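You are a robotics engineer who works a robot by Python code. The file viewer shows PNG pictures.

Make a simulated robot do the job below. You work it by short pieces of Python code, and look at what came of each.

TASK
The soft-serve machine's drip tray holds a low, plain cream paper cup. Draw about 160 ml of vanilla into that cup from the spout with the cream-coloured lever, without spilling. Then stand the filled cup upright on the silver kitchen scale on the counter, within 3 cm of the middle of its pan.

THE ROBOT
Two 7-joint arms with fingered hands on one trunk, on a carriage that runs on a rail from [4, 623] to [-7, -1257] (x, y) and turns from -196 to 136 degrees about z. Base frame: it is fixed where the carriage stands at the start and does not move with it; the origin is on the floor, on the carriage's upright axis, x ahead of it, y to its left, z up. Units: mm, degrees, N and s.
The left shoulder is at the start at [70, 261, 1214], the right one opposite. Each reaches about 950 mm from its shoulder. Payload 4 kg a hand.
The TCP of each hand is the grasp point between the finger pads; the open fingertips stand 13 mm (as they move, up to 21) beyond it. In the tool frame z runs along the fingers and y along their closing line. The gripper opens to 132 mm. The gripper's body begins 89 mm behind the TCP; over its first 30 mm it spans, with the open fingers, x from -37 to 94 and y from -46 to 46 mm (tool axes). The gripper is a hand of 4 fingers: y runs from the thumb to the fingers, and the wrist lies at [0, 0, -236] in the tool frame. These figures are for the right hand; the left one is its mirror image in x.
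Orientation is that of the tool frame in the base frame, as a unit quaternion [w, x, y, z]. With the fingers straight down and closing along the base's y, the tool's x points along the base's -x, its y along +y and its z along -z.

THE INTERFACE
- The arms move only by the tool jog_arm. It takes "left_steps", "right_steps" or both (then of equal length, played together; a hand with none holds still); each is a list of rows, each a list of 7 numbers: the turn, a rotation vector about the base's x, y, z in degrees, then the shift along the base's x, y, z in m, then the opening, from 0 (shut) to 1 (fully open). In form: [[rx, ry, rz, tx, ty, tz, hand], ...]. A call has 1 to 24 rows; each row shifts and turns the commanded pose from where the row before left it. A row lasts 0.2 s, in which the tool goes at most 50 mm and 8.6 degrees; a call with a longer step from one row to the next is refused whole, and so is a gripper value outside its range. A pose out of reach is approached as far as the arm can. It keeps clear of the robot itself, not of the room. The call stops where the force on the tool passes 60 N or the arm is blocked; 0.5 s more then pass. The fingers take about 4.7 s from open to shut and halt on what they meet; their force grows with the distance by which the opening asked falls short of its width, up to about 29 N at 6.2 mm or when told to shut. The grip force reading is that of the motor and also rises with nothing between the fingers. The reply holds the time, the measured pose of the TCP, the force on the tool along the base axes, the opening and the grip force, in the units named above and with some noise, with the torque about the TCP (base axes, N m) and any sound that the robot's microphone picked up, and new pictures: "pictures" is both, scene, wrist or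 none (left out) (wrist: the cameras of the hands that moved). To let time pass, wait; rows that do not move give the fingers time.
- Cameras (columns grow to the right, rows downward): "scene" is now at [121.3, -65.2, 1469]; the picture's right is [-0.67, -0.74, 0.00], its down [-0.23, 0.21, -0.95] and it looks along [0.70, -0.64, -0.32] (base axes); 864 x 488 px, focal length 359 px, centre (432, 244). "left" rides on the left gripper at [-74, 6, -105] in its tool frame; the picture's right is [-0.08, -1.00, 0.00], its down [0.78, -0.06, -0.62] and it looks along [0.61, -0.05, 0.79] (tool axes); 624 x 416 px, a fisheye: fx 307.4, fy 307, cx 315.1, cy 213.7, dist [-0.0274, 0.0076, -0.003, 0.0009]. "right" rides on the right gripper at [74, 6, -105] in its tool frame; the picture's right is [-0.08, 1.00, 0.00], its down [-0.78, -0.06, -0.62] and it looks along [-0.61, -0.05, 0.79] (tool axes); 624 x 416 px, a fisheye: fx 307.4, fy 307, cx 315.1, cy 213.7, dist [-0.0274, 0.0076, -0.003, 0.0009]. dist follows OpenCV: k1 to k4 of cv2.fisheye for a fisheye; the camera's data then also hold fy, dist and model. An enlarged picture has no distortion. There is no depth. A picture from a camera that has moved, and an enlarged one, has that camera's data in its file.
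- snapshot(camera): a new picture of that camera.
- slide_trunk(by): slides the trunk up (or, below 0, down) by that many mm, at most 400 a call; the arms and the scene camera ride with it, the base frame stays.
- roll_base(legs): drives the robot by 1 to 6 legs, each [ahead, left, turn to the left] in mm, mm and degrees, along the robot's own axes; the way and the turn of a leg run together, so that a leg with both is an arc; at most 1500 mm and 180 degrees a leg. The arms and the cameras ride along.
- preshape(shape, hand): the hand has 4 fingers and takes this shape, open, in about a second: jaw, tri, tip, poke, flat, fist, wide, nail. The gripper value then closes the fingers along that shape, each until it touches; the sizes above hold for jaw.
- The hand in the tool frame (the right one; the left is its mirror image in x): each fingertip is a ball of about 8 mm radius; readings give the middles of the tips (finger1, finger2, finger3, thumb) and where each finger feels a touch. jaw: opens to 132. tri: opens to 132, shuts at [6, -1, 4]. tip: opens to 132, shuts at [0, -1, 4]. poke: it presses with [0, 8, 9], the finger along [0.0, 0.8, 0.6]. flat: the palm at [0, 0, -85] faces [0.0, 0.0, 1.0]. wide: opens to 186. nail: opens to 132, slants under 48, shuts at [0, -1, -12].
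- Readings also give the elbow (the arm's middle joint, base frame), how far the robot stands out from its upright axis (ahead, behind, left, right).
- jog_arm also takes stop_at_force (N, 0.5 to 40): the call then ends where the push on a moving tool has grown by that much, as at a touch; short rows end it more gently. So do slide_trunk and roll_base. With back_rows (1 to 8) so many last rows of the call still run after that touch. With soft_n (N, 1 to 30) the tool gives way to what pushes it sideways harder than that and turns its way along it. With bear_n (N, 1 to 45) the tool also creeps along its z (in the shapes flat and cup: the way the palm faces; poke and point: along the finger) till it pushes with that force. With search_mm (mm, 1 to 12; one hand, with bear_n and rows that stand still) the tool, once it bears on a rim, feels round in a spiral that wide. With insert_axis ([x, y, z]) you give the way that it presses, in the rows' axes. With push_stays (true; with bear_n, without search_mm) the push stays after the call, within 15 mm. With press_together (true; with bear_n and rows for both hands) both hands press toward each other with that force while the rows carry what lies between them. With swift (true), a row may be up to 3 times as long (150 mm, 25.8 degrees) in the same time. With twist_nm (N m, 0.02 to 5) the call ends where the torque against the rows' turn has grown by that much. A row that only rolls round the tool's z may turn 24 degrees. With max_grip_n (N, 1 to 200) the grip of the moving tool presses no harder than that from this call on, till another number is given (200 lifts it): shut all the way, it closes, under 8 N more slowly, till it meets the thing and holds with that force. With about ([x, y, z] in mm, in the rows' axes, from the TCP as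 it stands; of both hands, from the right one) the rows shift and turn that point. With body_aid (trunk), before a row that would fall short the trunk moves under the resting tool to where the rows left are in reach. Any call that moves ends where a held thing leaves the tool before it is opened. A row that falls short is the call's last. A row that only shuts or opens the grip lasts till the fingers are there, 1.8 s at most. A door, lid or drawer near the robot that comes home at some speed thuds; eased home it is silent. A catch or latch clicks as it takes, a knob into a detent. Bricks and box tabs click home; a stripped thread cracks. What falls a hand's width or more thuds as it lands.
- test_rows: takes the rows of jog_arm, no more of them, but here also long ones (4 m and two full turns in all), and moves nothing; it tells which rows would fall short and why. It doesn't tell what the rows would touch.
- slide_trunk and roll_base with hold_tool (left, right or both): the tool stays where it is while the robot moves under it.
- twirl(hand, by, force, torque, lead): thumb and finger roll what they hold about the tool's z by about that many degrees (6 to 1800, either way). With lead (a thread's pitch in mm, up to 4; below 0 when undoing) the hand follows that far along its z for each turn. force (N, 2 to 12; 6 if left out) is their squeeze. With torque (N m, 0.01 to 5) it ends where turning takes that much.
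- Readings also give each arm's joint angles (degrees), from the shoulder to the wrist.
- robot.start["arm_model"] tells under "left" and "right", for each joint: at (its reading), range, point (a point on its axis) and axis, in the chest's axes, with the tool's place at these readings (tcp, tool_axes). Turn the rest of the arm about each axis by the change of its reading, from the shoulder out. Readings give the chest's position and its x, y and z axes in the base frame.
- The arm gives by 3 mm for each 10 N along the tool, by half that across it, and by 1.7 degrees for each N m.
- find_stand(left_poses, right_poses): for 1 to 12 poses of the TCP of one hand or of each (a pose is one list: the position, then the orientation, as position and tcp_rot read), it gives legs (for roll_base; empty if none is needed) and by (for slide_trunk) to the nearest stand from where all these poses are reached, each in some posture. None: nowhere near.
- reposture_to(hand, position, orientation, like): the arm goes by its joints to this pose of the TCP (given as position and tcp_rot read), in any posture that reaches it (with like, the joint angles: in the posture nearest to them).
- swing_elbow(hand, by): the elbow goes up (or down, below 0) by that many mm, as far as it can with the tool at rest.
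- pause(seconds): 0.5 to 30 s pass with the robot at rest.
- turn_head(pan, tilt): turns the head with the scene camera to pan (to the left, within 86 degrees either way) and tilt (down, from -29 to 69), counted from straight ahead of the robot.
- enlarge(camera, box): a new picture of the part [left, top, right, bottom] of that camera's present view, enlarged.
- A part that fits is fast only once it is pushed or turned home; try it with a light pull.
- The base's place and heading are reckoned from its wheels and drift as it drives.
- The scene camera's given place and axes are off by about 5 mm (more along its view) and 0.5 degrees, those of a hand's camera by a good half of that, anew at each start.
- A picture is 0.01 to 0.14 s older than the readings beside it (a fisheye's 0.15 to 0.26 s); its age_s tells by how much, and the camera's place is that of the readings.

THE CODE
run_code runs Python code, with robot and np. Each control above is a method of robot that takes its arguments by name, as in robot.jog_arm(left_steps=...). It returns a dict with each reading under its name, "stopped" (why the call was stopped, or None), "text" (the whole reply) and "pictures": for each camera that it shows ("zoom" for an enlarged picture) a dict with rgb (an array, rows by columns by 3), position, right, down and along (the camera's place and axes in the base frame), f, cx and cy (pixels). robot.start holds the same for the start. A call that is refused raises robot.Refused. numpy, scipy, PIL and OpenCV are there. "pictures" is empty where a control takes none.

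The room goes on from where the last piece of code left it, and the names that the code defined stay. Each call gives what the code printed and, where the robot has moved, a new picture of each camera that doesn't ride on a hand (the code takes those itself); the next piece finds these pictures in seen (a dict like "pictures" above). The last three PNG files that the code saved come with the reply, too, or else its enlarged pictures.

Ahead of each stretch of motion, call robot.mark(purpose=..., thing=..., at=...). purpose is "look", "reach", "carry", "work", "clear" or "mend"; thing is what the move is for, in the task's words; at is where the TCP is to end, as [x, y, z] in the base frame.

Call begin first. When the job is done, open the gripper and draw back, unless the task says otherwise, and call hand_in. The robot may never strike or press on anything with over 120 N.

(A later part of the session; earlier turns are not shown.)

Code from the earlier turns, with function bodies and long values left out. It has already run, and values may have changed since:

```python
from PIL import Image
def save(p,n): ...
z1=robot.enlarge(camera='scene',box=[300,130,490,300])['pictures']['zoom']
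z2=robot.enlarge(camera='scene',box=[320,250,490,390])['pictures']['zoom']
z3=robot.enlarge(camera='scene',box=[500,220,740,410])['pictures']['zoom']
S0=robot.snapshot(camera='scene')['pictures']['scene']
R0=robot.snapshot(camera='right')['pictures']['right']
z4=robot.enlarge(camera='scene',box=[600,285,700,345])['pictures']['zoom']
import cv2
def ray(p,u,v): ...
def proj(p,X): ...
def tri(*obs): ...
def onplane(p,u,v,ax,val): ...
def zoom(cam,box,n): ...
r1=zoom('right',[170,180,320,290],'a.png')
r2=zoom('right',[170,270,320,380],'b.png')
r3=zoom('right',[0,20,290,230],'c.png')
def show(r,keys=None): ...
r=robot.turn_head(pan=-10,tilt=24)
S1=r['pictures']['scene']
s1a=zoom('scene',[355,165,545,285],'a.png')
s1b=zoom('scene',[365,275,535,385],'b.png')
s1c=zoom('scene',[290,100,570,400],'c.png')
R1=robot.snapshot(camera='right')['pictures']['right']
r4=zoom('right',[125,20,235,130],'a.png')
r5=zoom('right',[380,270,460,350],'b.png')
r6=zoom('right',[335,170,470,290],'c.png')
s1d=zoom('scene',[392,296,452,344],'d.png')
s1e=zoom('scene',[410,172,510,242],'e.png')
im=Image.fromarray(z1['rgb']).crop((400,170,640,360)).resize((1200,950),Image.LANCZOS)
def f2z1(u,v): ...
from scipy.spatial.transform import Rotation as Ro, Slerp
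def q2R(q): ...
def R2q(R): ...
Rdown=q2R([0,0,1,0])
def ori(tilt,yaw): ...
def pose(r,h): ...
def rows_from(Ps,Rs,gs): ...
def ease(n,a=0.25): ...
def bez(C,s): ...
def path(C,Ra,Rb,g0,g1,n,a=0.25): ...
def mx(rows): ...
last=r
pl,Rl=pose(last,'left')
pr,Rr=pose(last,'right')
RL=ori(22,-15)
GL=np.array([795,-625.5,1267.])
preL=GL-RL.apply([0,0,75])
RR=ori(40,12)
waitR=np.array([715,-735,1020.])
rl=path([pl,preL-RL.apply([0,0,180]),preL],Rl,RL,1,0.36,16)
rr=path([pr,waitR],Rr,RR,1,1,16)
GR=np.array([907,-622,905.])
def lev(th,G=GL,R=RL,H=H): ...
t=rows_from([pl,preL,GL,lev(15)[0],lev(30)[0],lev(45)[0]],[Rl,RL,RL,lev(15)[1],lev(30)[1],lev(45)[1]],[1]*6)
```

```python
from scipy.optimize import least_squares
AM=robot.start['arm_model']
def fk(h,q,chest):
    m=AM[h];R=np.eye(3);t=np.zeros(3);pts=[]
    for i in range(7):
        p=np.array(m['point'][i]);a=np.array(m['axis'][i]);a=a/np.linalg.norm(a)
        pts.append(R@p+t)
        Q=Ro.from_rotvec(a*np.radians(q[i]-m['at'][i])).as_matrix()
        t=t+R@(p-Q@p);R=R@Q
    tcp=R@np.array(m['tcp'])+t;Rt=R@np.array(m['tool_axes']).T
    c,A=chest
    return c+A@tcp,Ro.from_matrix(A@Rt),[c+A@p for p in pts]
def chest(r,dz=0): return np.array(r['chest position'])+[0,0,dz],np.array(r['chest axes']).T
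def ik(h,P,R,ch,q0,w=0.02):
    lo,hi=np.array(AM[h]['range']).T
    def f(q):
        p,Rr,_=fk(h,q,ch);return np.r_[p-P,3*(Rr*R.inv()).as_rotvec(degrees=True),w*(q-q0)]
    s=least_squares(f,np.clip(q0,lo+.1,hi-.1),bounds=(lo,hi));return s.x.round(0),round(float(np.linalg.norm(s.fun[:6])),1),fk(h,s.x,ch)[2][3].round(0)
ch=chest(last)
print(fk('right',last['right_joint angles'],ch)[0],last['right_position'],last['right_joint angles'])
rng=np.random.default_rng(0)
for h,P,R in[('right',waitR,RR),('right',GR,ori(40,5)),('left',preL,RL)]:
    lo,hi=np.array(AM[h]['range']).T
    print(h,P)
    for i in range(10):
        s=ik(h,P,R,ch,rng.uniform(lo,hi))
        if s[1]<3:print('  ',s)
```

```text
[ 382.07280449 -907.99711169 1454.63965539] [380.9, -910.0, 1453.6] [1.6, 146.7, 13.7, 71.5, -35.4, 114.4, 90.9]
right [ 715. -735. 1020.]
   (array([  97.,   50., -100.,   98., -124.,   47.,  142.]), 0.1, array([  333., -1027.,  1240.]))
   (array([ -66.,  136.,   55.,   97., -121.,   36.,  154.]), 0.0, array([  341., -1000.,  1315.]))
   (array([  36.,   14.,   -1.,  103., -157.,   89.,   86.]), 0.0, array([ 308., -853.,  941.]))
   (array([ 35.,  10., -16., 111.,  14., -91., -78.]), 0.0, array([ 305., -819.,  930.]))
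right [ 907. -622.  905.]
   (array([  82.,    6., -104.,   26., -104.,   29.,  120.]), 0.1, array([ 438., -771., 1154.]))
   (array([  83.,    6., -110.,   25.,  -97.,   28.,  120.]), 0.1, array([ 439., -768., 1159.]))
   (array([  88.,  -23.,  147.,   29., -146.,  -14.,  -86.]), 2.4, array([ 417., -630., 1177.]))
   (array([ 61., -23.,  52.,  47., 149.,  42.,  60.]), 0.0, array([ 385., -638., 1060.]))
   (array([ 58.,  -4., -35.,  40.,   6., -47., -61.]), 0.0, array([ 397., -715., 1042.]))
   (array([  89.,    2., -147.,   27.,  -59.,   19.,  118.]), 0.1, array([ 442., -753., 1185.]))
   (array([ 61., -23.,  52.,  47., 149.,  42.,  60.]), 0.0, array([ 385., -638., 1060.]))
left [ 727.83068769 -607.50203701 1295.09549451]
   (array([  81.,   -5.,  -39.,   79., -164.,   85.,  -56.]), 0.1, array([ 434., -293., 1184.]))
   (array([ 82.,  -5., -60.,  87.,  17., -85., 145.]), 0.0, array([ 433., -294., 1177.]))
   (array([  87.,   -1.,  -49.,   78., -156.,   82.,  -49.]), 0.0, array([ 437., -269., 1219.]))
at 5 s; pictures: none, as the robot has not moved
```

```python
q0=np.array(last['right_joint angles'])
for seed in([97,50,-100,98,-124,47,142],[70,40,-65,98,-135,60,120],[50,30,-35,100,-145,75,100]):
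    q1,e,el=ik('right',waitR,RR,ch,np.array(seed,float));print(q1,e,el)
    for s in np.linspace(0,1,9):
        p,R,pts=fk('right',q0+(q1-q0)*s,ch);d=(waitR-pr)/np.linalg.norm(waitR-pr)
        print('   ',p.round(0),'dev',np.linalg.norm(np.cross(p-pr,d)).round(0),'z',R.apply([0,0,1]).round(2),'elbow',pts[3].round(0),'wrist',pts[5].round(0))
```

```text
[  97.   50. -100.   98. -124.   47.  142.] 0.0 [  334. -1027.  1240.]
    [ 382. -908. 1455.] dev 2.0 z [ 0. -0. -1.] elbow [  93. -961. 1531.] wrist [ 382. -908. 1691.]
    [  369. -1043.  1396.] dev 146.0 z [ 0.14  0.02 -0.99] elbow [   41. -1029.  1476.] wrist [  337. -1048.  1630.]
    [  369. -1137.  1296.] dev 273.0 z [ 0.21  0.03 -0.98] elbow [   17. -1082.  1403.] wrist [  319. -1144.  1527.]
    [  398. -1173.  1179.] dev 355.0 z [ 0.25  0.04 -0.97] elbow [   24. -1118.  1324.] wrist [  339. -1183.  1408.]
    [  459. -1152.  1076.] dev 376.0 z [ 0.29  0.04 -0.96] elbow [   63. -1135.  1254.] wrist [  390. -1162.  1302.]
    [  541. -1082.  1008.] dev 334.0 z [ 0.37  0.03 -0.93] elbow [  125. -1133.  1205.] wrist [  454. -1089.  1228.]
    [ 622. -978.  983.] dev 243.0 z [ 0.49  0.03 -0.87] elbow [  200. -1112.  1187.] wrist [ 507. -985. 1189.]
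    [ 685. -855.  994.] dev 122.0 z [ 0.63  0.07 -0.77] elbow [  274. -1076.  1200.] wrist [ 535. -871. 1176.]
    [ 715. -732. 1023.] dev 4.0 z [ 0.75  0.17 -0.64] elbow [  334. -1026.  1241.] wrist [ 537. -771. 1174.]
[  68.   49.  -61.   99. -131.   62.  127.] 0.0 [  323. -1025.  1131.]
    [ 382. -908. 1455.] dev 2.0 z [ 0. -0. -1.] elbow [  93. -961. 1531.] wrist [ 382. -908. 1691.]
    [  378. -1025.  1395.] dev 129.0 z [ 0.1   0.01 -1.  ] elbow [   57. -1028.  1479.] wrist [  355. -1027.  1630.]
    [  382. -1110.  1306.] dev 243.0 z [ 0.15  0.01 -0.99] elbow [   41. -1080.  1411.] wrist [  346. -1111.  1540.]
    [  406. -1151.  1203.] dev 323.0 z [ 0.19  0.   -0.98] elbow [   46. -1116.  1336.] wrist [  362. -1151.  1435.]
    [  454. -1145.  1105.] dev 357.0 z [ 0.24 -0.01 -0.97] elbow [   75. -1134.  1263.] wrist [  399. -1143.  1335.]
    [  523. -1095.  1030.] dev 338.0 z [ 0.32 -0.02 -0.95] elbow [  123. -1133.  1200.] wrist [  448. -1090.  1254.]
    [  600. -1005.   989.] dev 267.0 z [ 0.44 -0.01 -0.9 ] elbow [  186. -1113.  1154.] wrist [  496. -1002.  1201.]
    [ 670. -882.  987.] dev 150.0 z [ 0.6   0.04 -0.8 ] elbow [  256. -1076.  1130.] wrist [ 528. -891. 1176.]
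    [ 713. -733. 1020.] dev 3.0 z [ 0.75  0.16 -0.64] elbow [  323. -1024.  1130.] wrist [ 536. -771. 1172.]
[  46.   36.  -27.  100. -142.   76.  109.] 0.0 [ 314. -969. 1020.]
    [ 382. -908. 1455.] dev 2.0 z [ 0. -0. -1.] elbow [  93. -961. 1531.] wrist [ 382. -908. 1691.]
    [  384. -1016.  1389.] dev 123.0 z [ 0.07  0.01 -1.  ] elbow [   71. -1033.  1473.] wrist [  368. -1019.  1625.]
    [  394. -1092.  1299.] dev 229.0 z [ 0.11  0.02 -0.99] elbow [   63. -1088.  1400.] wrist [  367. -1096.  1533.]
    [  420. -1128.  1197.] dev 304.0 z [ 0.15  0.01 -0.99] elbow [   72. -1123.  1316.] wrist [  384. -1132.  1431.]
    [  465. -1123.  1100.] dev 338.0 z [ 0.21  0.01 -0.98] elbow [   99. -1136.  1232.] wrist [  416. -1125.  1331.]
    [  527. -1076.  1023.] dev 324.0 z [ 0.3   0.01 -0.95] elbow [  142. -1125.  1154.] wrist [  457. -1077.  1248.]
    [ 599. -991.  978.] dev 261.0 z [ 0.43  0.02 -0.9 ] elbow [  196. -1092.  1090.] wrist [ 498. -996. 1192.]
    [ 667. -875.  975.] dev 150.0 z [ 0.59  0.07 -0.81] elbow [  256. -1039.  1044.] wrist [ 529. -891. 1165.]
    [ 716. -735. 1017.] dev 1.0 z [ 0.75  0.16 -0.64] elbow [ 314. -969. 1020.] wrist [ 539. -772. 1169.]
at 5 s; pictures: none, as the robot has not moved
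```

```python
def jp(q1,P):
    d=(P-pr)/np.linalg.norm(P-pr);L=np.linalg.norm(P-pr);o=[]
    for s in np.linspace(0,1,21):
        p=fk('right',q0+(q1-q0)*s,ch)[0];t=np.clip((p-pr)@d,0,L);o.append([np.linalg.norm(p-pr-t*d),p[2],p[0]])
    o=np.array(o);return o[:,0].max().round(),o[:,1].min().round(),o[:,2].max().round()
for P,R in[([560,-850,1220],ori(55,5)),([520,-950,1200],ori(60,5)),([520,-1000,1180],ori(60,5)),([480,-1050,1200],ori(65,5))]:
    P=np.array(P,float);print(P)
    for seed in([130,40,-130,98,-90,70,142],[100,60,-95,98,-100,70,130],[70,70,-60,100,-110,80,120],[50,70,-30,100,-110,80,120]):
        q1,e,el=ik('right',P,R,ch,np.array(seed,float));print('  ',q1,e,el,jp(q1,P))
```

```text
[ 560. -850. 1220.]
   [ 145.   65. -122.  107.  -84.   73.  124.] 0.0 [  191. -1089.  1353.] (np.float64(284.0), np.float64(1159.0), np.float64(558.0))
   [116.  68. -86. 106. -92.  86. 125.] 0.0 [  223. -1095.  1291.] (np.float64(271.0), np.float64(1169.0), np.float64(560.0))
   [  90.   64.  -52.  107. -100.   98.  123.] 0.0 [  258. -1086.  1234.] (np.float64(250.0), np.float64(1179.0), np.float64(558.0))
   [  77.   58.  -33.  107. -107.  107.  121.] 0.0 [  285. -1068.  1193.] (np.float64(243.0), np.float64(1178.0), np.float64(561.0))
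[ 520. -950. 1200.]
   [ 146.   79. -121.  104.  -84.   83.  109.] 0.0 [  139. -1124.  1286.] (np.float64(269.0), np.float64(1150.0), np.float64(521.0))
   [114.  81. -84. 104. -89.  90. 110.] 0.0 [  155. -1125.  1256.] (np.float64(244.0), np.float64(1170.0), np.float64(518.0))
   [ 84.  78. -49. 104. -93.  96. 109.] 0.0 [  175. -1122.  1225.] (np.float64(206.0), np.float64(1187.0), np.float64(521.0))
   [ 67.  73. -26. 104. -99. 104. 109.] 0.0 [  198. -1114.  1192.] (np.float64(188.0), np.float64(1192.0), np.float64(520.0))
[  520. -1000.  1180.]
   [ 145.   85. -120.  101.  -87.   84.  101.] 0.0 [  121. -1131.  1256.] (np.float64(267.0), np.float64(1138.0), np.float64(518.0))
   [112.  85. -85. 100. -89.  87. 101.] 0.0 [  129. -1132.  1241.] (np.float64(234.0), np.float64(1160.0), np.float64(522.0))
   [ 80.  84. -50. 101. -92.  91. 101.] 0.0 [  138. -1131.  1224.] (np.float64(191.0), np.float64(1173.0), np.float64(518.0))
   [ 58.  80. -24. 101. -96.  96. 101.] 0.0 [  153. -1127.  1199.] (np.float64(160.0), np.float64(1175.0), np.float64(520.0))
[  480. -1050.  1200.]
   [ 147.   88. -115.   95.  -86.   96.   93.] 0.0 [  107. -1134.  1242.] (np.float64(249.0), np.float64(1159.0), np.float64(481.0))
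   [114.  88. -82.  95. -87.  97.  93.] 0.0 [  110. -1134.  1237.] (np.float64(213.0), np.float64(1179.0), np.float64(482.0))
   [ 82.  88. -48.  95. -89.  99.  93.] 0.0 [  115. -1134.  1230.] (np.float64(173.0), np.float64(1198.0), np.float64(478.0))
   [ 58.  85. -22.  95. -91. 102.  93.] 0.0 [  123. -1133.  1218.] (np.float64(135.0), np.float64(1194.0), np.float64(481.0))
at 5 s; pictures: none, as the robot has not moved
```

```python
robot.mark(purpose='reach',thing='cream paper cup',at=[520,-950,1200])
try:
    r=robot.reposture_to(hand='right',position=[520,-950,1200],orientation=R2q(ori(60,5)),like=[67,73,-26,104,-99,104,109]);last=r
    show(r,['stopped','time','right','chest'])
    robot.mark(purpose='reach',thing='cream-coloured lever',at=[728,-616,1311])
    r=robot.preshape(shape='tip',hand='left');last=r
    show(r,['stopped','time','left'])
    pl,Rl=pose(last,'left');pr,Rr=pose(last,'right')
    RL=ori(25,-8);GL=np.array([795,-625.5,1280.]);preL=GL-RL.apply([0,0,70])
    waitR=np.array([725,-740,1050.]);RR=ori(40,14)
    rl=path([pl,preL-RL.apply([0,0,180]),preL],Rl,RL,1,0.34,16)
    rr=path([pr,[600,-800,1150],waitR],Rr,RR,1,1,16)
    print(preL,mx(rl),mx(rr))
    print(robot.test_rows(left_steps=rl,right_steps=rr)['text'])
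    t=rows_from([pr,waitR,GR,[857,-622,980],[700,-680,1080],[600,-900,1100],[400,-1235,1000],[400,-1235,960]],[Rr,RR,ori(40,5),ori(40,5),ori(40,0),ori(40,-20),ori(40,-55),ori(40,-55)],[1]*8)
    print(robot.test_rows(right_steps=t)['text'])
    t=rows_from([pl,preL,GL]+[lev(a,GL)[0] for a in(15,30,45)],[Rl]+[RL]*5,[1]*6)
    print(robot.test_rows(left_steps=t)['text'])
except robot.Refused as e: print('refused',e)
```

```text
stopped : None
time : 7.8
right_position : [520.7, -948.5, 1198.3]
right_tcp_rot : [0.257, -0.042, 0.965, 0.01]
right_wrist_force : [0.2, -0.5, -0.5]
right_wrist_torque : [0.02, 0.0, 0.0]
right_opening : 132.0
right_finger_force : 0.1
right_shape : jaw
right_fingertips : [[23.6, 73.5, 4.6], [-0.6, 74.0, 5.1], [-22.6, 73.5, 5.2], [0.7, -74.8, 3.8]]
right_joint angles : [66.9, 71.9, -25.6, 104.3, -99.3, 105.0, 108.9]
right_elbow : [203.1, -1113.7, 1191.5]
chest position : [-3.2, -503.7, 1215.0]
chest axes : [[1.0, 0.0094, -0.0002], [-0.0094, 1.0, -0.0001], [0.0002, 0.0001, 1.0]]
stopped : None
time : 8.7
left_position : [331.0, -525.2, 1484.2]
left_tcp_rot : [0.0, -0.005, 1.0, 0.0]
left_wrist_force : [0.1, 0.4, 0.2]
left_wrist_torque : [-0.03, -0.02, 0.02]
left_opening : 131.7
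left_finger_force : 0.1
left_shape : tip
left_fingertips : [[-22.8, 99.9, -9.1], [0.5, 74.3, 4.8], [23.8, 100.2, -10.8], [0.2, -76.3, 4.5]]
left_joint angles : [157.2, 2.4, -109.6, 56.9, -24.7, 115.1, -32.3]
left_elbow : [220.8, -252.9, 1553.8]
trunk travel left (down, up) : [-691.0, 249.0]
[ 732.17586366 -616.67064344 1309.58327832] (np.float64(5.5), np.float64(41.6)) (np.float64(1.8), np.float64(28.1))
every row is in reach
left fingertips at the last pose, as now bent (base frame): [[747.0, -518.0, 1335.0], [747.0, -544.0, 1308.0], [728.0, -515.0, 1293.0], [725.0, -692.0, 1308.0]]
right fingertips at the last pose, as now bent (base frame): [[696.0, -672.0, 1031.0], [711.0, -668.0, 1049.0], [725.0, -665.0, 1066.0], [746.0, -813.0, 1049.0]]
every row is in reach
right fingertips at the last pose, as now bent (base frame): [[454.0, -1185.0, 941.0], [463.0, -1197.0, 959.0], [471.0, -1209.0, 976.0], [340.0, -1282.0, 959.0]]
every row is in reach
left fingertips at the last pose, as now bent (base frame): [[757.0, -526.0, 1228.0], [758.0, -553.0, 1201.0], [738.0, -524.0, 1186.0], [736.0, -701.0, 1201.0]]
at 9 s; pictures: scene
```

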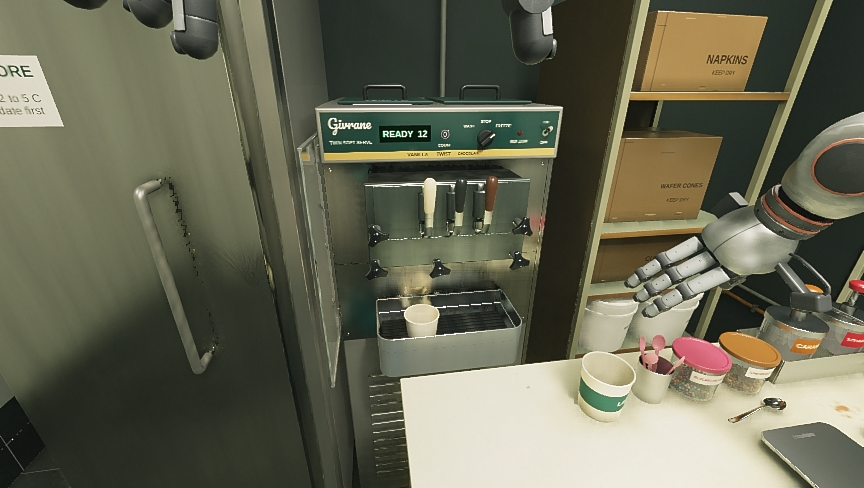

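```python
R2=robot.snapshot(camera='right')['pictures']['right']
robot.mark(purpose='reach',thing='cream-coloured lever and cream paper cup',at=list(map(float,preL.round())))
r=robot.jog_arm(left_steps=rl,right_steps=rr,pictures='both');last=r
show(r,['stopped','time','position','rot','force','opening','joint','elbow','tips','sound'])
L3=r['pictures']['left'];R3=r['pictures']['right'];S3=r['pictures']['scene']
save(L3,'l.png');save(R3,'r.png');save(R2,'r2.png')
```

```text
stopped : None
time : 12.5
left_position : [731.6, -615.8, 1311.2]
left_tcp_rot : [0.537, 0.061, 0.841, -0.038]
left_wrist_force : [0.1, -0.1, 0.3]
left_opening : 43.6
left_finger_force : 0.0
left_fingertips : [[-22.9, 101.7, -12.0], [-0.2, 29.9, 6.5], [23.3, 102.5, -11.7], [-0.3, -31.1, 2.9]]
left_joint angles : [136.0, -7.8, -123.7, 61.9, -91.2, 46.8, -18.8]
left_elbow : [329.2, -316.5, 1464.4]
right_position : [722.8, -739.9, 1053.5]
right_tcp_rot : [0.418, -0.109, 0.901, 0.052]
right_wrist_force : [0.9, 0.2, 0.2]
right_opening : 132.0
right_finger_force : 0.1
right_fingertips : [[23.6, 73.5, 4.6], [-0.6, 74.0, 5.1], [-22.6, 73.5, 5.2], [0.7, -74.8, 3.8]]
right_joint angles : [57.5, 42.4, -38.9, 96.7, -132.2, 71.9, 112.5]
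right_elbow : [330.6, -997.6, 1078.1]
left joints allow a turn about the tool's z of : [150.0, -190.0]
right joints allow a turn about the tool's z of : [100.0, -310.0]
chest position : [-3.9, -505.0, 1213.1]
at 13 s; pictures: scene, l.png, r.png, r2.png
```

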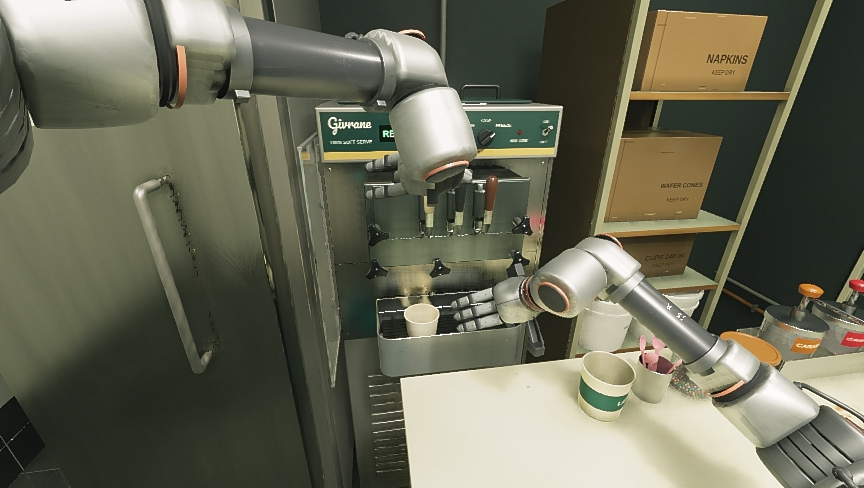

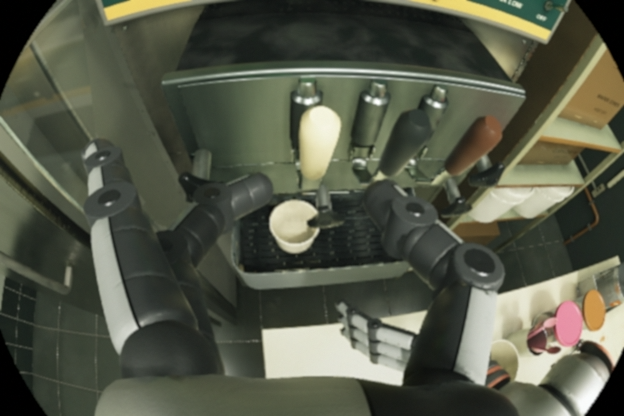

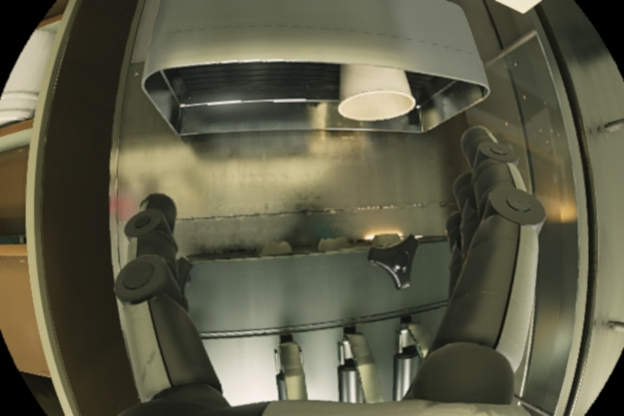

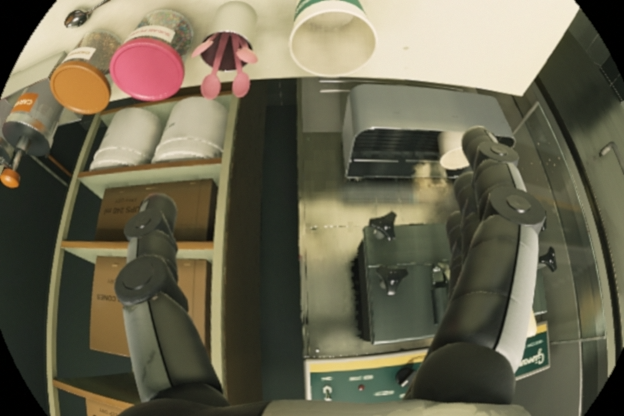

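```python
r7=zoom('right',[255,190,425,310],'a.png')
r8=zoom('right',[325,45,430,135],'b.png')
l1=zoom('left',[240,90,400,270],'c.png')
print(r7['position'],l1['position'])
```

```text
[ 596.6 -766.4 1062.7] [ 667.7 -600.6 1422.6]
at 13 s; pictures: a.png, b.png, c.png
```

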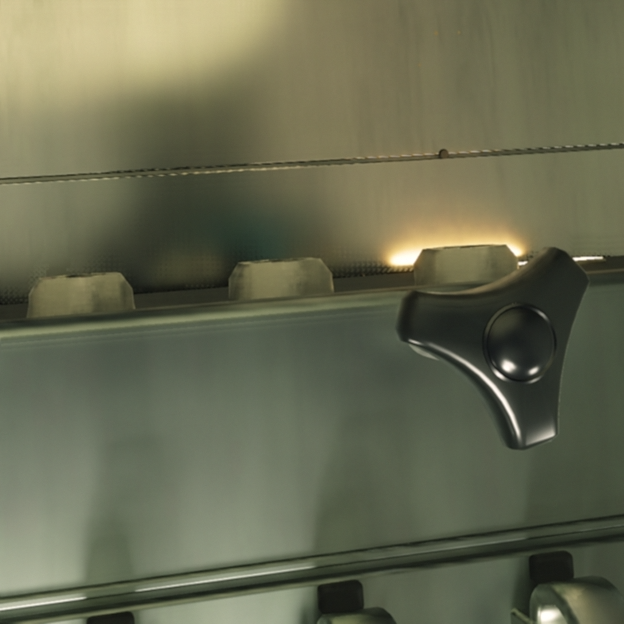

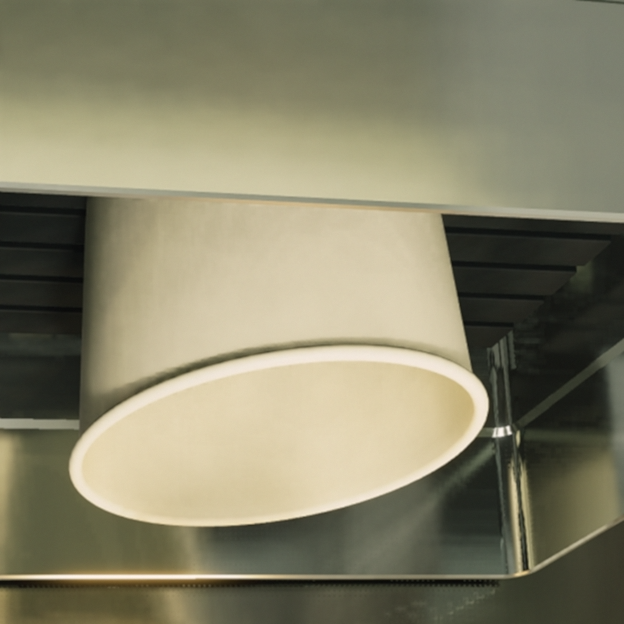

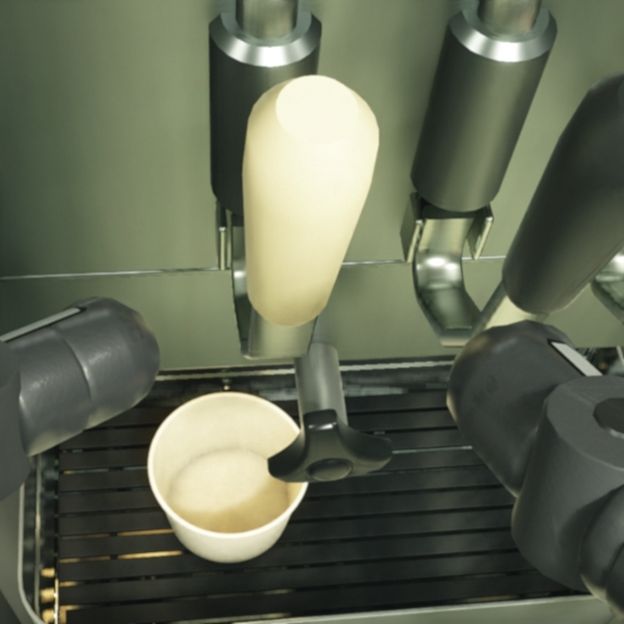

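```python
camof={}
for p in(z1,z2,z3,z4,S0): camof[id(p)]=('s',0)
for p in(r1,r2,r3,R0): camof[id(p)]=('r',0)
for p in(s1a,s1b,s1c,s1d,s1e,S1): camof[id(p)]=('s',1)
for p in(r4,r5,r6,R1): camof[id(p)]=('r',1)
camof[id(R2)]=('r',2)
for p in(r7,r8,R3): camof[id(p)]=('r',3)
for p in(l1,L3): camof[id(p)]=('l',3)
OBS={'cup':[(z2,388,231.5),(s1d,430,182),(r1,382,352),(r6,392,335),(r8,279,444),(l1,229,464)],
'knobLM':[(z1,495,405),(r1,265,448),(s1a,391,430),(r6,451,429),(r7,520,343),(l1,330,468)],
'knobLL':[(z1,376,437),(r1,487,446),(s1a,132,438)],
'knobLR':[(z1,626,352),(s1a,718,398),(r6,115,455)],
'levtop':[(z1,492,193),(r2,237,357),(s1e,224,48),(l1,318,107)],
'lev3top':[(z1,592,178),(s1e,656,35),(r5,326,463)],
'trayBL':[(z2,225,237),(r1,541,418),(s1b,107,110),(r8,524,574)],
'trayBR':[(z2,531,122),(r1,111,442),(s1b,662,65),(r6,43,434),(R3,179,134)],
'corner':[(z2,462,395),(r1,437,123),(s1b,214,461),(L3,263,328)],
'T':[(z4,681,275),(r3,169,439),(r4,207,235)],
'disp':[(z4,638,329),(r3,192,437),(r4,297,227)],
'logo':[(z4,233,189),(r3,252,506),(r4,399,503)]}
views=sorted(set(camof.values()))
def corr(p,x,key=None):
    c,v=key or camof[id(p)];i='srl'.index(c)*6
    A=np.array([p['right'],p['down'],p['along']]).T
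    pos=p['position']+A@x[i:i+3];A=A@Ro.from_rotvec(x[i+3:i+6],degrees=True).as_matrix()
    if v==0:
        Q=Ro.from_euler('z',x[20],degrees=True).as_matrix();pos=Q@pos+[x[18],x[19],0];A=Q@A
    if (c,v) in views:
        j=21+6*views.index((c,v));pos=pos+x[j:j+3];A=Ro.from_rotvec(x[j+3:j+6],degrees=True).as_matrix()@A
    q=dict(p);q.update(position=pos,right=A[:,0],down=A[:,1],along=A[:,2]);return q
NP=21+6*len(views)
sig=np.r_[[4,4,7,.4,.4,.4],[2,2,4,.25,.25,.25]*2,[3,6,.4],[.7,.7,.7,.08,.08,.08]*len(views)]
def BA():
    names=list(OBS);X0=np.array([tri(*OBS[n])[0] for n in names])
    def f(x):
        o=[x[:NP]/sig]
        for k,n in enumerate(names):
            X=x[NP+3*k:NP+3*k+3]
            for p,u,v in OBS[n]: o.append((proj(corr(p,x),X)[0]-[u,v])/max(1,p['f']/700))
        return np.concatenate(o)
    s=least_squares(f,np.r_[np.zeros(NP),X0.ravel()])
    print('cost',s.cost,s.x[:21].round(2))
    P={n:s.x[NP+3*k:NP+3*k+3] for k,n in enumerate(names)}
    for n in P:print(n,P[n].round(1))
    return s.x,P
XB,PT=BA()
C=lambda p,key=None:corr(p,XB,key)
ly=PT['levtop'][1];l3=PT['lev3top'][1]
print('spouts',onplane(C(r7),466,246,1,ly),onplane(C(r7),280,260,1,(ly+l3)/2),[onplane(C(r7),u,v,0,PT['cup'][0]) for u,v in[(466,246),(280,260),(80,274)]])
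```

```text
cost 10.041830106689714 [ 1.61 -1.91  5.66  0.13  0.01 -0.25  0.98 -1.52  1.04  0.19 -0.27  0.22
  0.31 -0.83 -1.31  0.09 -0.01 -0.07  0.83 -1.45 -0.06]
cup [ 901.  -624.5  929.8]
knobLM [ 819.1 -653.9 1093.6]
knobLL [ 820.1 -518.3 1100.5]
knobLR [ 819.5 -835.9 1099.8]
levtop [ 789.8 -626.8 1302.8]
lev3top [ 789.4 -745.8 1302.5]
trayBL [ 983.7 -514.1  930.7]
trayBR [ 981.9 -864.5  930.6]
corner [ 721.4 -555.1  898.3]
T [  323.9 -1269.1   919.9]
disp [  324.2 -1222.6   916.4]
logo [  463.3 -1221.5   916.4]
spouts [ 904.9 -626.8 1074.8] [ 906.9 -686.3 1075.1] [array([ 901. , -628.6, 1074.6]), array([ 901. , -687.8, 1074.8]), array([ 901. , -747. , 1074.6])]
at 13 s; pictures: none, as the robot has not moved
```

```python
l2=zoom('left',[259,192,329,262],'a.png');camof[id(l2)]=('l',3)
s3=zoom('scene',[392,296,452,344],'b.png');camof[id(s3)]=('s',1)
def circ(c,rad,z,n=120):
    a=np.linspace(0,2*np.pi,n);return np.stack([c[0]+rad*np.cos(a),c[1]+rad*np.sin(a),np.full(n,z)],1)
def overlay(p,circles,key=None,crop=None,sc=1,n=60):
    im=p['rgb'].copy()
    if sc!=1: im=cv2.resize(im,None,fx=sc,fy=sc,interpolation=cv2.INTER_CUBIC)
    for (c,rad,z,col) in circles:
        for u,v in proj(C(p,key),circ(c,rad,z,n)): cv2.circle(im,(int(round(u*sc)),int(round(v*sc))),1,col,-1)
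    if crop: im=im[crop[1]*sc:crop[3]*sc,crop[0]*sc:crop[2]*sc]
    return im
cc=PT['cup'];zr=cc[2]
cs=[(cc,44.6,zr,(255,0,0)),(cc,41.8,zr,(255,0,255)),(cc,35,zr-60,(0,0,255)),(cc,35,zr-65,(0,255,0))]
Image.fromarray(np.hstack([overlay(l2,cs),overlay(r8,cs)])).save('a.png')
Image.fromarray(overlay(s3,cs)).save('b.png')
Image.fromarray(np.hstack([overlay(r1,cs,crop=(300,250,460,410),sc=4),overlay(r6,cs,crop=(305,230,465,390),sc=4)])).save('c.png')
```

```text
at 13 s; pictures: a.png, b.png, c.png
```

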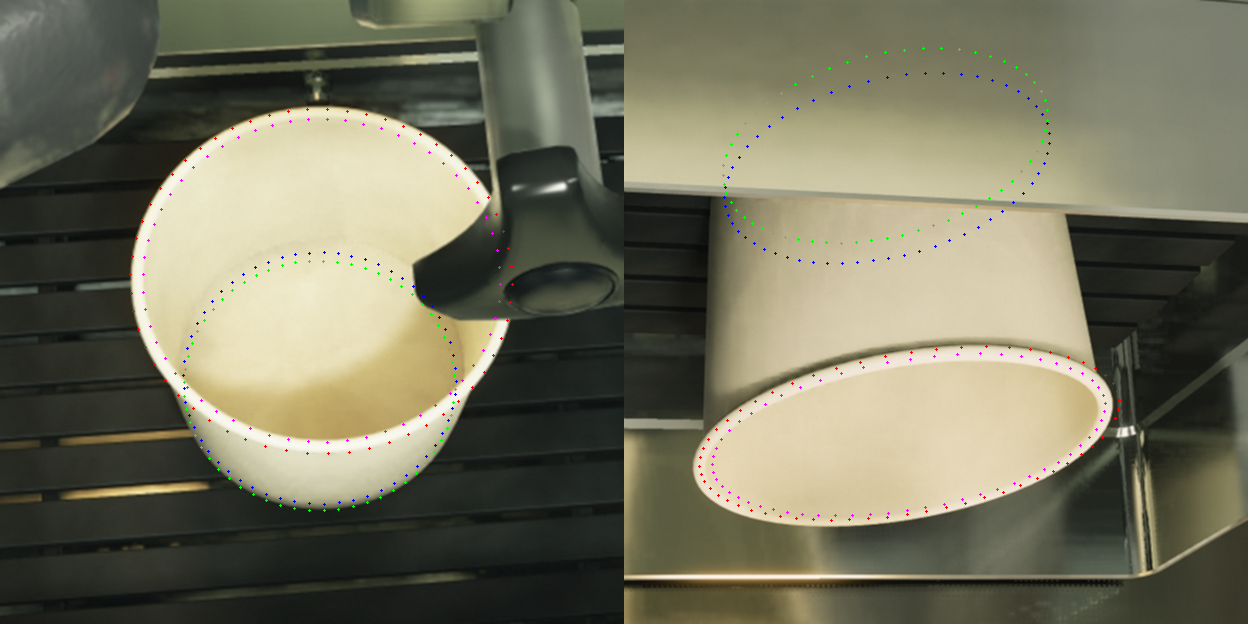

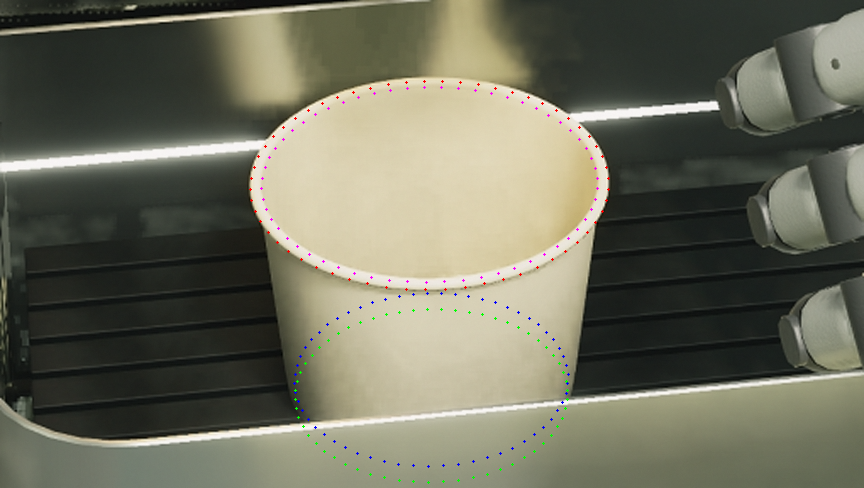

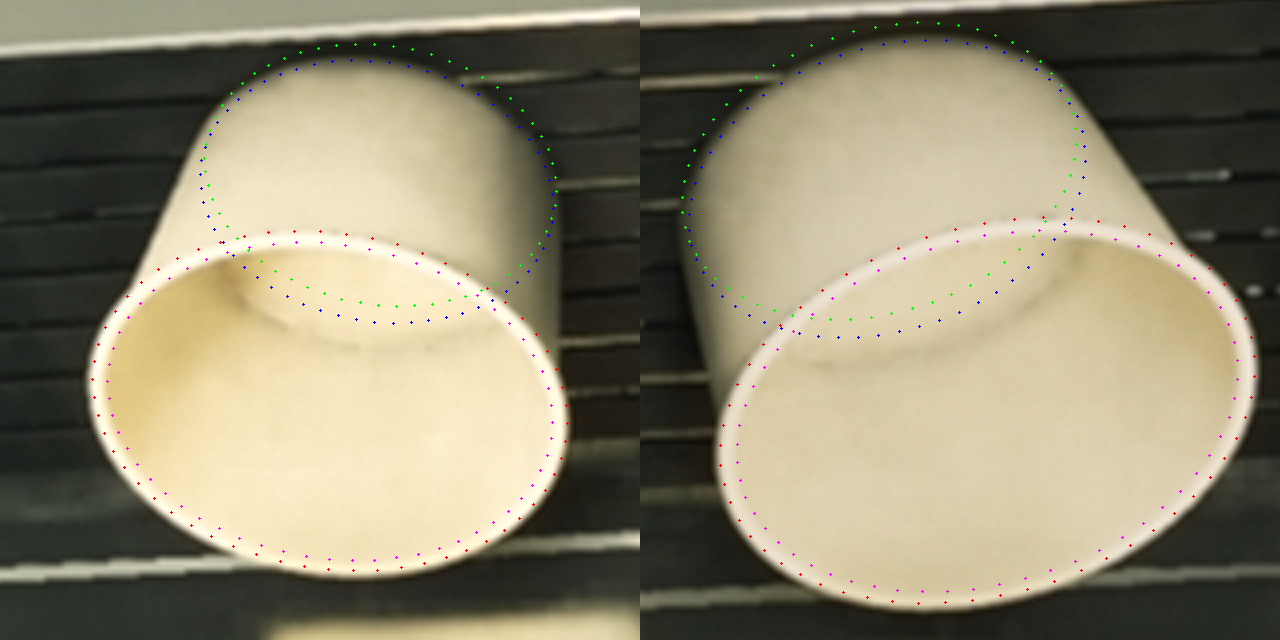

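```python
for n,(u,v),y in [('clevis L top front',(195,675),ly+12),('clevis L bot front',(195,770),ly+12),('clevis L top back',(162,665),ly+12),('grip bot',(440,500),ly),('top',(465,115),ly)]:
    print(n,onplane(C(z1),*f2z1(u,v),1,y))
HP=np.array([791.8,ly,1284.])
GL=HP-RL.apply([0,-0.7,2.5])
pl,Rl=pose(last,'left')
robot.mark(purpose='reach',thing='cream-coloured lever',at=list(map(float,GL.round())))
rows=path([pl,GL],Rl,RL,0.33,0.28,6)
r=robot.jog_arm(left_steps=rows,pictures='wrist');last=r
show(r,['stopped','time','left_position','left_tcp','left_wrist','left_open','left_finger','touch','sound']);print(GL)
L4=r['pictures']['left'];l3_=zoom('left',[225,110,425,290],'a.png')
print(proj(C(l3_,('l',9)),[PT['levtop'],HP]))
```

```text
clevis L top front [ 852.9 -614.8 1191.8]
clevis L bot front [ 853.7 -614.8 1173.2]
clevis L top back [ 863.  -614.8 1191.4]
grip bot [ 796.4 -626.8 1234.2]
top [ 788.6 -626.8 1303.3]
stopped : None
time : 14.2
left_position : [790.3, -625.8, 1285.4]
left_tcp_rot : [0.535, 0.058, 0.842, -0.035]
left_wrist_force : [1.2, 0.4, -0.1]
left_wrist_torque : [-0.02, 0.03, 0.05]
left_opening : 37.6
left_finger_force : 0.0
left_fingertips : [[-23.2, 100.5, -9.6], [0.3, 26.0, 4.6], [22.8, 100.0, -9.2], [-0.1, -28.6, 2.8]]
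[ 789.65370202 -625.81128235 1285.05654565]
[[300.64265218 242.70009908]
 [287.38907427 303.17450181]]
at 14 s; pictures: scene, a.png
```

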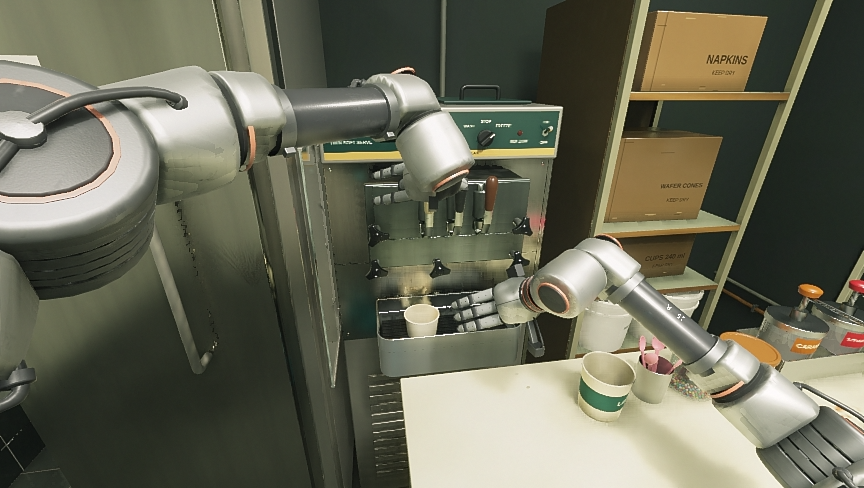

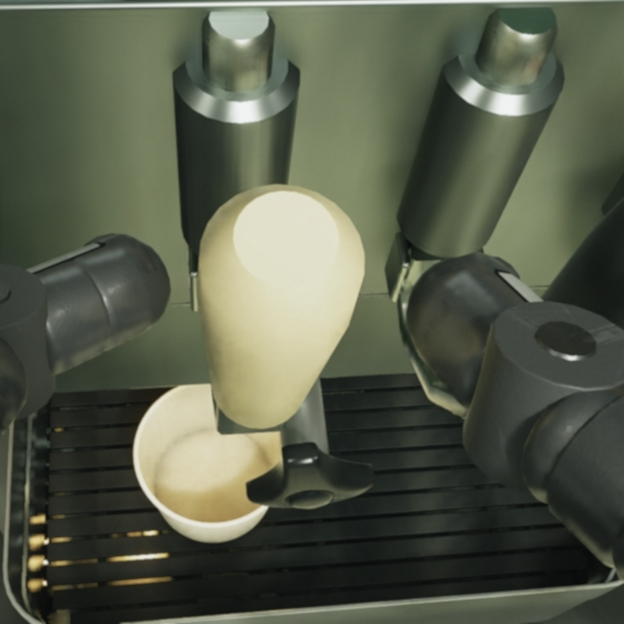

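```python
r=robot.jog_arm(left_steps=[[0,0,0,0.0005,0.0015,0,0.25],[0,0,0,0,0,0,0],[0,0,0,0,0,0,0]],max_grip_n=25);last=r
print(r['text'])
l4=zoom('left',[225,110,425,290],'a.png')
RB=[310,70,460,270]
rref=zoom('right',RB,'b.png')
```

```text
time: 16.1
left_position: [793.5, -624.8, 1282.4]
left_tcp_rot: [0.535, 0.058, 0.842, -0.034]
left_wrist_force: [2.3, -0.9, 0.9]
left_mean force: [2.05, -0.09, 0.11]
left_wrist_torque: [0.04, -0.02, 0.01]
left_opening: 18.0
left_finger_force: 25.1
left_shape: tip
left_fingertips: [[-23.7, 90.3, -1.6], [-0.5, 15.9, 5.1], [22.9, 90.0, -1.9], [0.3, -18.9, 3.5]]
left_touch: [-, [0.3, 12.3, 4.4], -, [-0.7, -11.0, 2.3]]
left_joint angles: [124.6, -11.2, -120.2, 46.2, -94.2, 46.7, -28.2]
left_elbow: [373.6, -339.7, 1405.5]
right_position: [725.9, -740.1, 1050.9]
right_tcp_rot: [0.418, -0.109, 0.901, 0.052]
right_wrist_force: [0.8, -0.1, 0.0]
right_mean force: [-0.14, 0.14, 0.13]
right_wrist_torque: [-0.01, -0.03, 0.0]
right_opening: 132.0
right_finger_force: 0.2
right_shape: jaw
right_fingertips: [[23.6, 73.5, 4.6], [-0.6, 74.0, 5.1], [-22.6, 73.5, 5.2], [0.7, -74.8, 3.8]]
right_joint angles: [57.4, 42.4, -39.0, 96.6, -132.3, 71.8, 112.5]
right_elbow: [329.4, -998.0, 1080.1]
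left joints allow a turn about the tool's z of: [140.0, -200.0]
trunk travel left (down, up): [-691.0, 249.0]
robot x, y, heading: [-0.9, -507.2, 0.4]
stands out: [828.0, 219.0, 1340.0, 964.0]
chest position: [-3.1, -505.3, 1213.9]
chest axes: [[1.0, 0.0094, -0.0005], [-0.0094, 1.0, 0.0001], [0.0005, -0.0001, 1.0]]
head pan, tilt: [-10.1, 23.9]
at 16 s; pictures: scene, a.png, b.png
```

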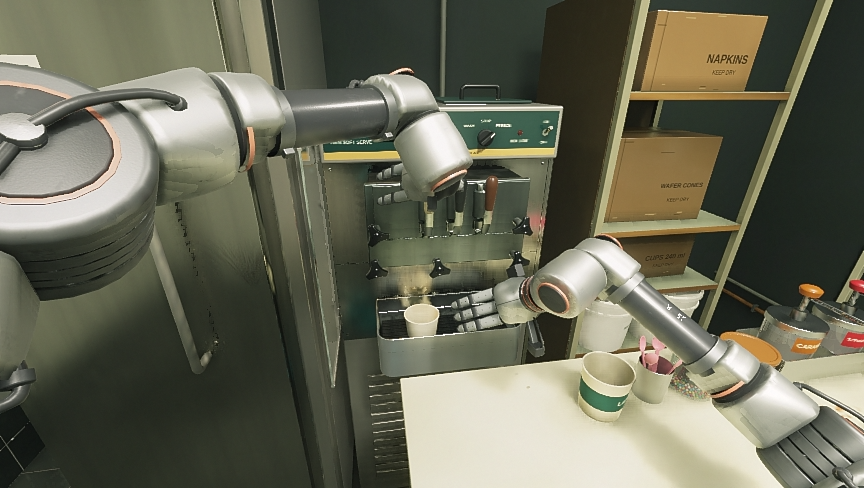

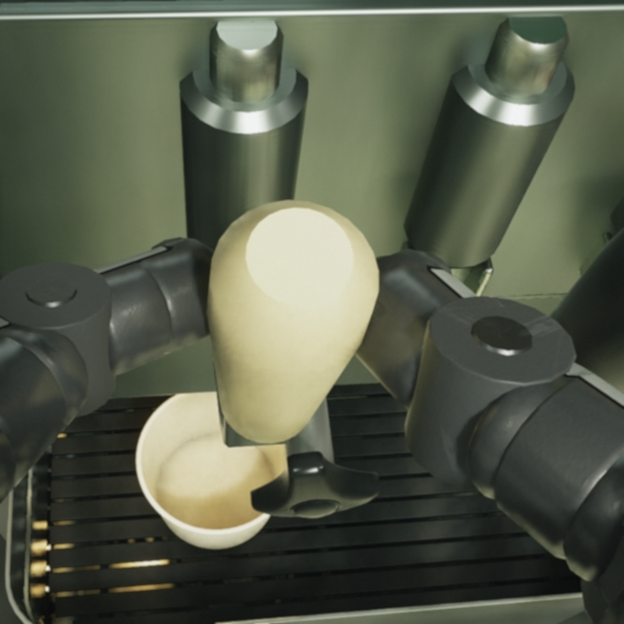

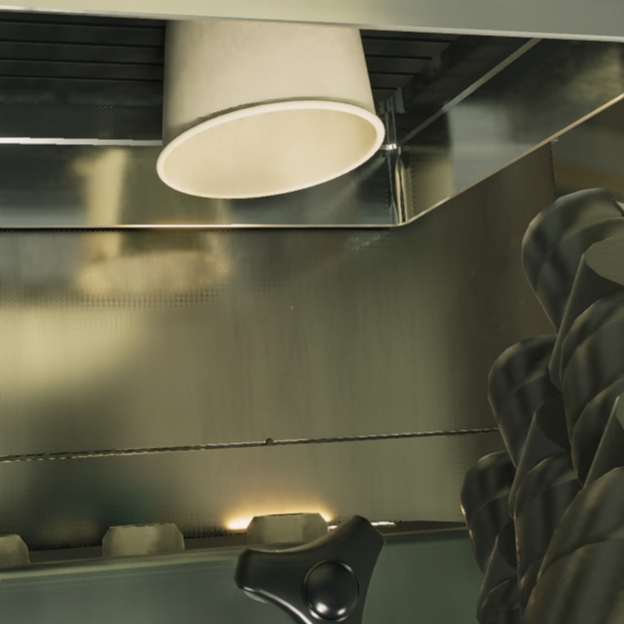

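```python
import time
rel=np.array([-66,0,99.])
def arc(th): return Ro.from_euler('y',-th,degrees=True).apply(rel)
def arcrows(ths): return [[0,0,0,*map(float,(arc(b)-arc(a))/1000),0] for a,b in zip(ths[:-1],ths[1:])]
CB=[384,280,460,342]
def blur(a): return cv2.GaussianBlur(a.astype(np.float32),(0,0),2)
refb=blur(rref['rgb'])
def stream(z):
    d=np.abs(blur(z['rgb'])-refb).mean(2)
    return int((d[330:498,255:320]>28).sum())
log=[];frames=[]
def note(r,th):
    log.append((r['time'],th));print(r['time'],th,r['stopped'],r['left_position'],r['left_wrist_force'],r['left_opening'],r['left_finger_force'],r.get('left_touch'),[v for k,v in r.items() if 'sound' in k or 'hear' in k])
def grab(cam,box):
    e=robot.enlarge(camera=cam,box=box);z=e['pictures']['zoom'];frames.append((e.get('time'),cam,z));return z
robot.mark(purpose='work',thing='cream-coloured lever',at=list(map(float,(np.array(last['left_position'])+arc(20)-rel).round())))
th=0
try:
    for tgt in(10,15,20,25,30,35):
        r=robot.jog_arm(left_steps=arcrows(np.linspace(th,tgt,4 if th==0 else 2)));th=tgt;last=r;note(r,th)
        n=stream(grab('right',RB));print('  stream',n,frames[-1][0])
        if n>60 or r['stopped'] or np.linalg.norm(r['left_wrist_force'])>25 or r['left_opening']<12:break
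    grab('scene',CB);grab('right',RB)
finally:
    r=robot.jog_arm(left_steps=arcrows(np.linspace(th,0,4)));last=r;note(r,0)
grab('scene',CB);print('stream',stream(grab('right',RB)))
print([(t,c) for t,c,z in frames])
Image.fromarray(np.hstack([z['rgb'][::-1,::-1][:,200:500] for t,c,z in frames if c=='right'])).save('a.png')
Image.fromarray(np.vstack([z['rgb'] for t,c,z in frames if c=='scene'])).save('b.png')
l5=zoom('left',[255,205,335,285],'c.png')
```

```text
17.1 10 None [775.8, -624.1, 1270.5] [4.0, -1.3, 2.4] 18.0 25.0 [None, [1.1, 12.2, 4.0], None, [0.2, -12.4, 1.0]] []
  stream 1297 None
18.7 0 None [791.4, -625.1, 1282.4] [3.3, 0.2, 1.1] 18.0 25.2 [None, [1.7, 12.5, 4.0], None, [1.0, -10.6, 1.7]] []
stream 0
[(None, 'right'), (None, 'scene'), (None, 'right'), (None, 'scene'), (None, 'right')]
at 20 s; pictures: scene, a.png, b.png, c.png
```

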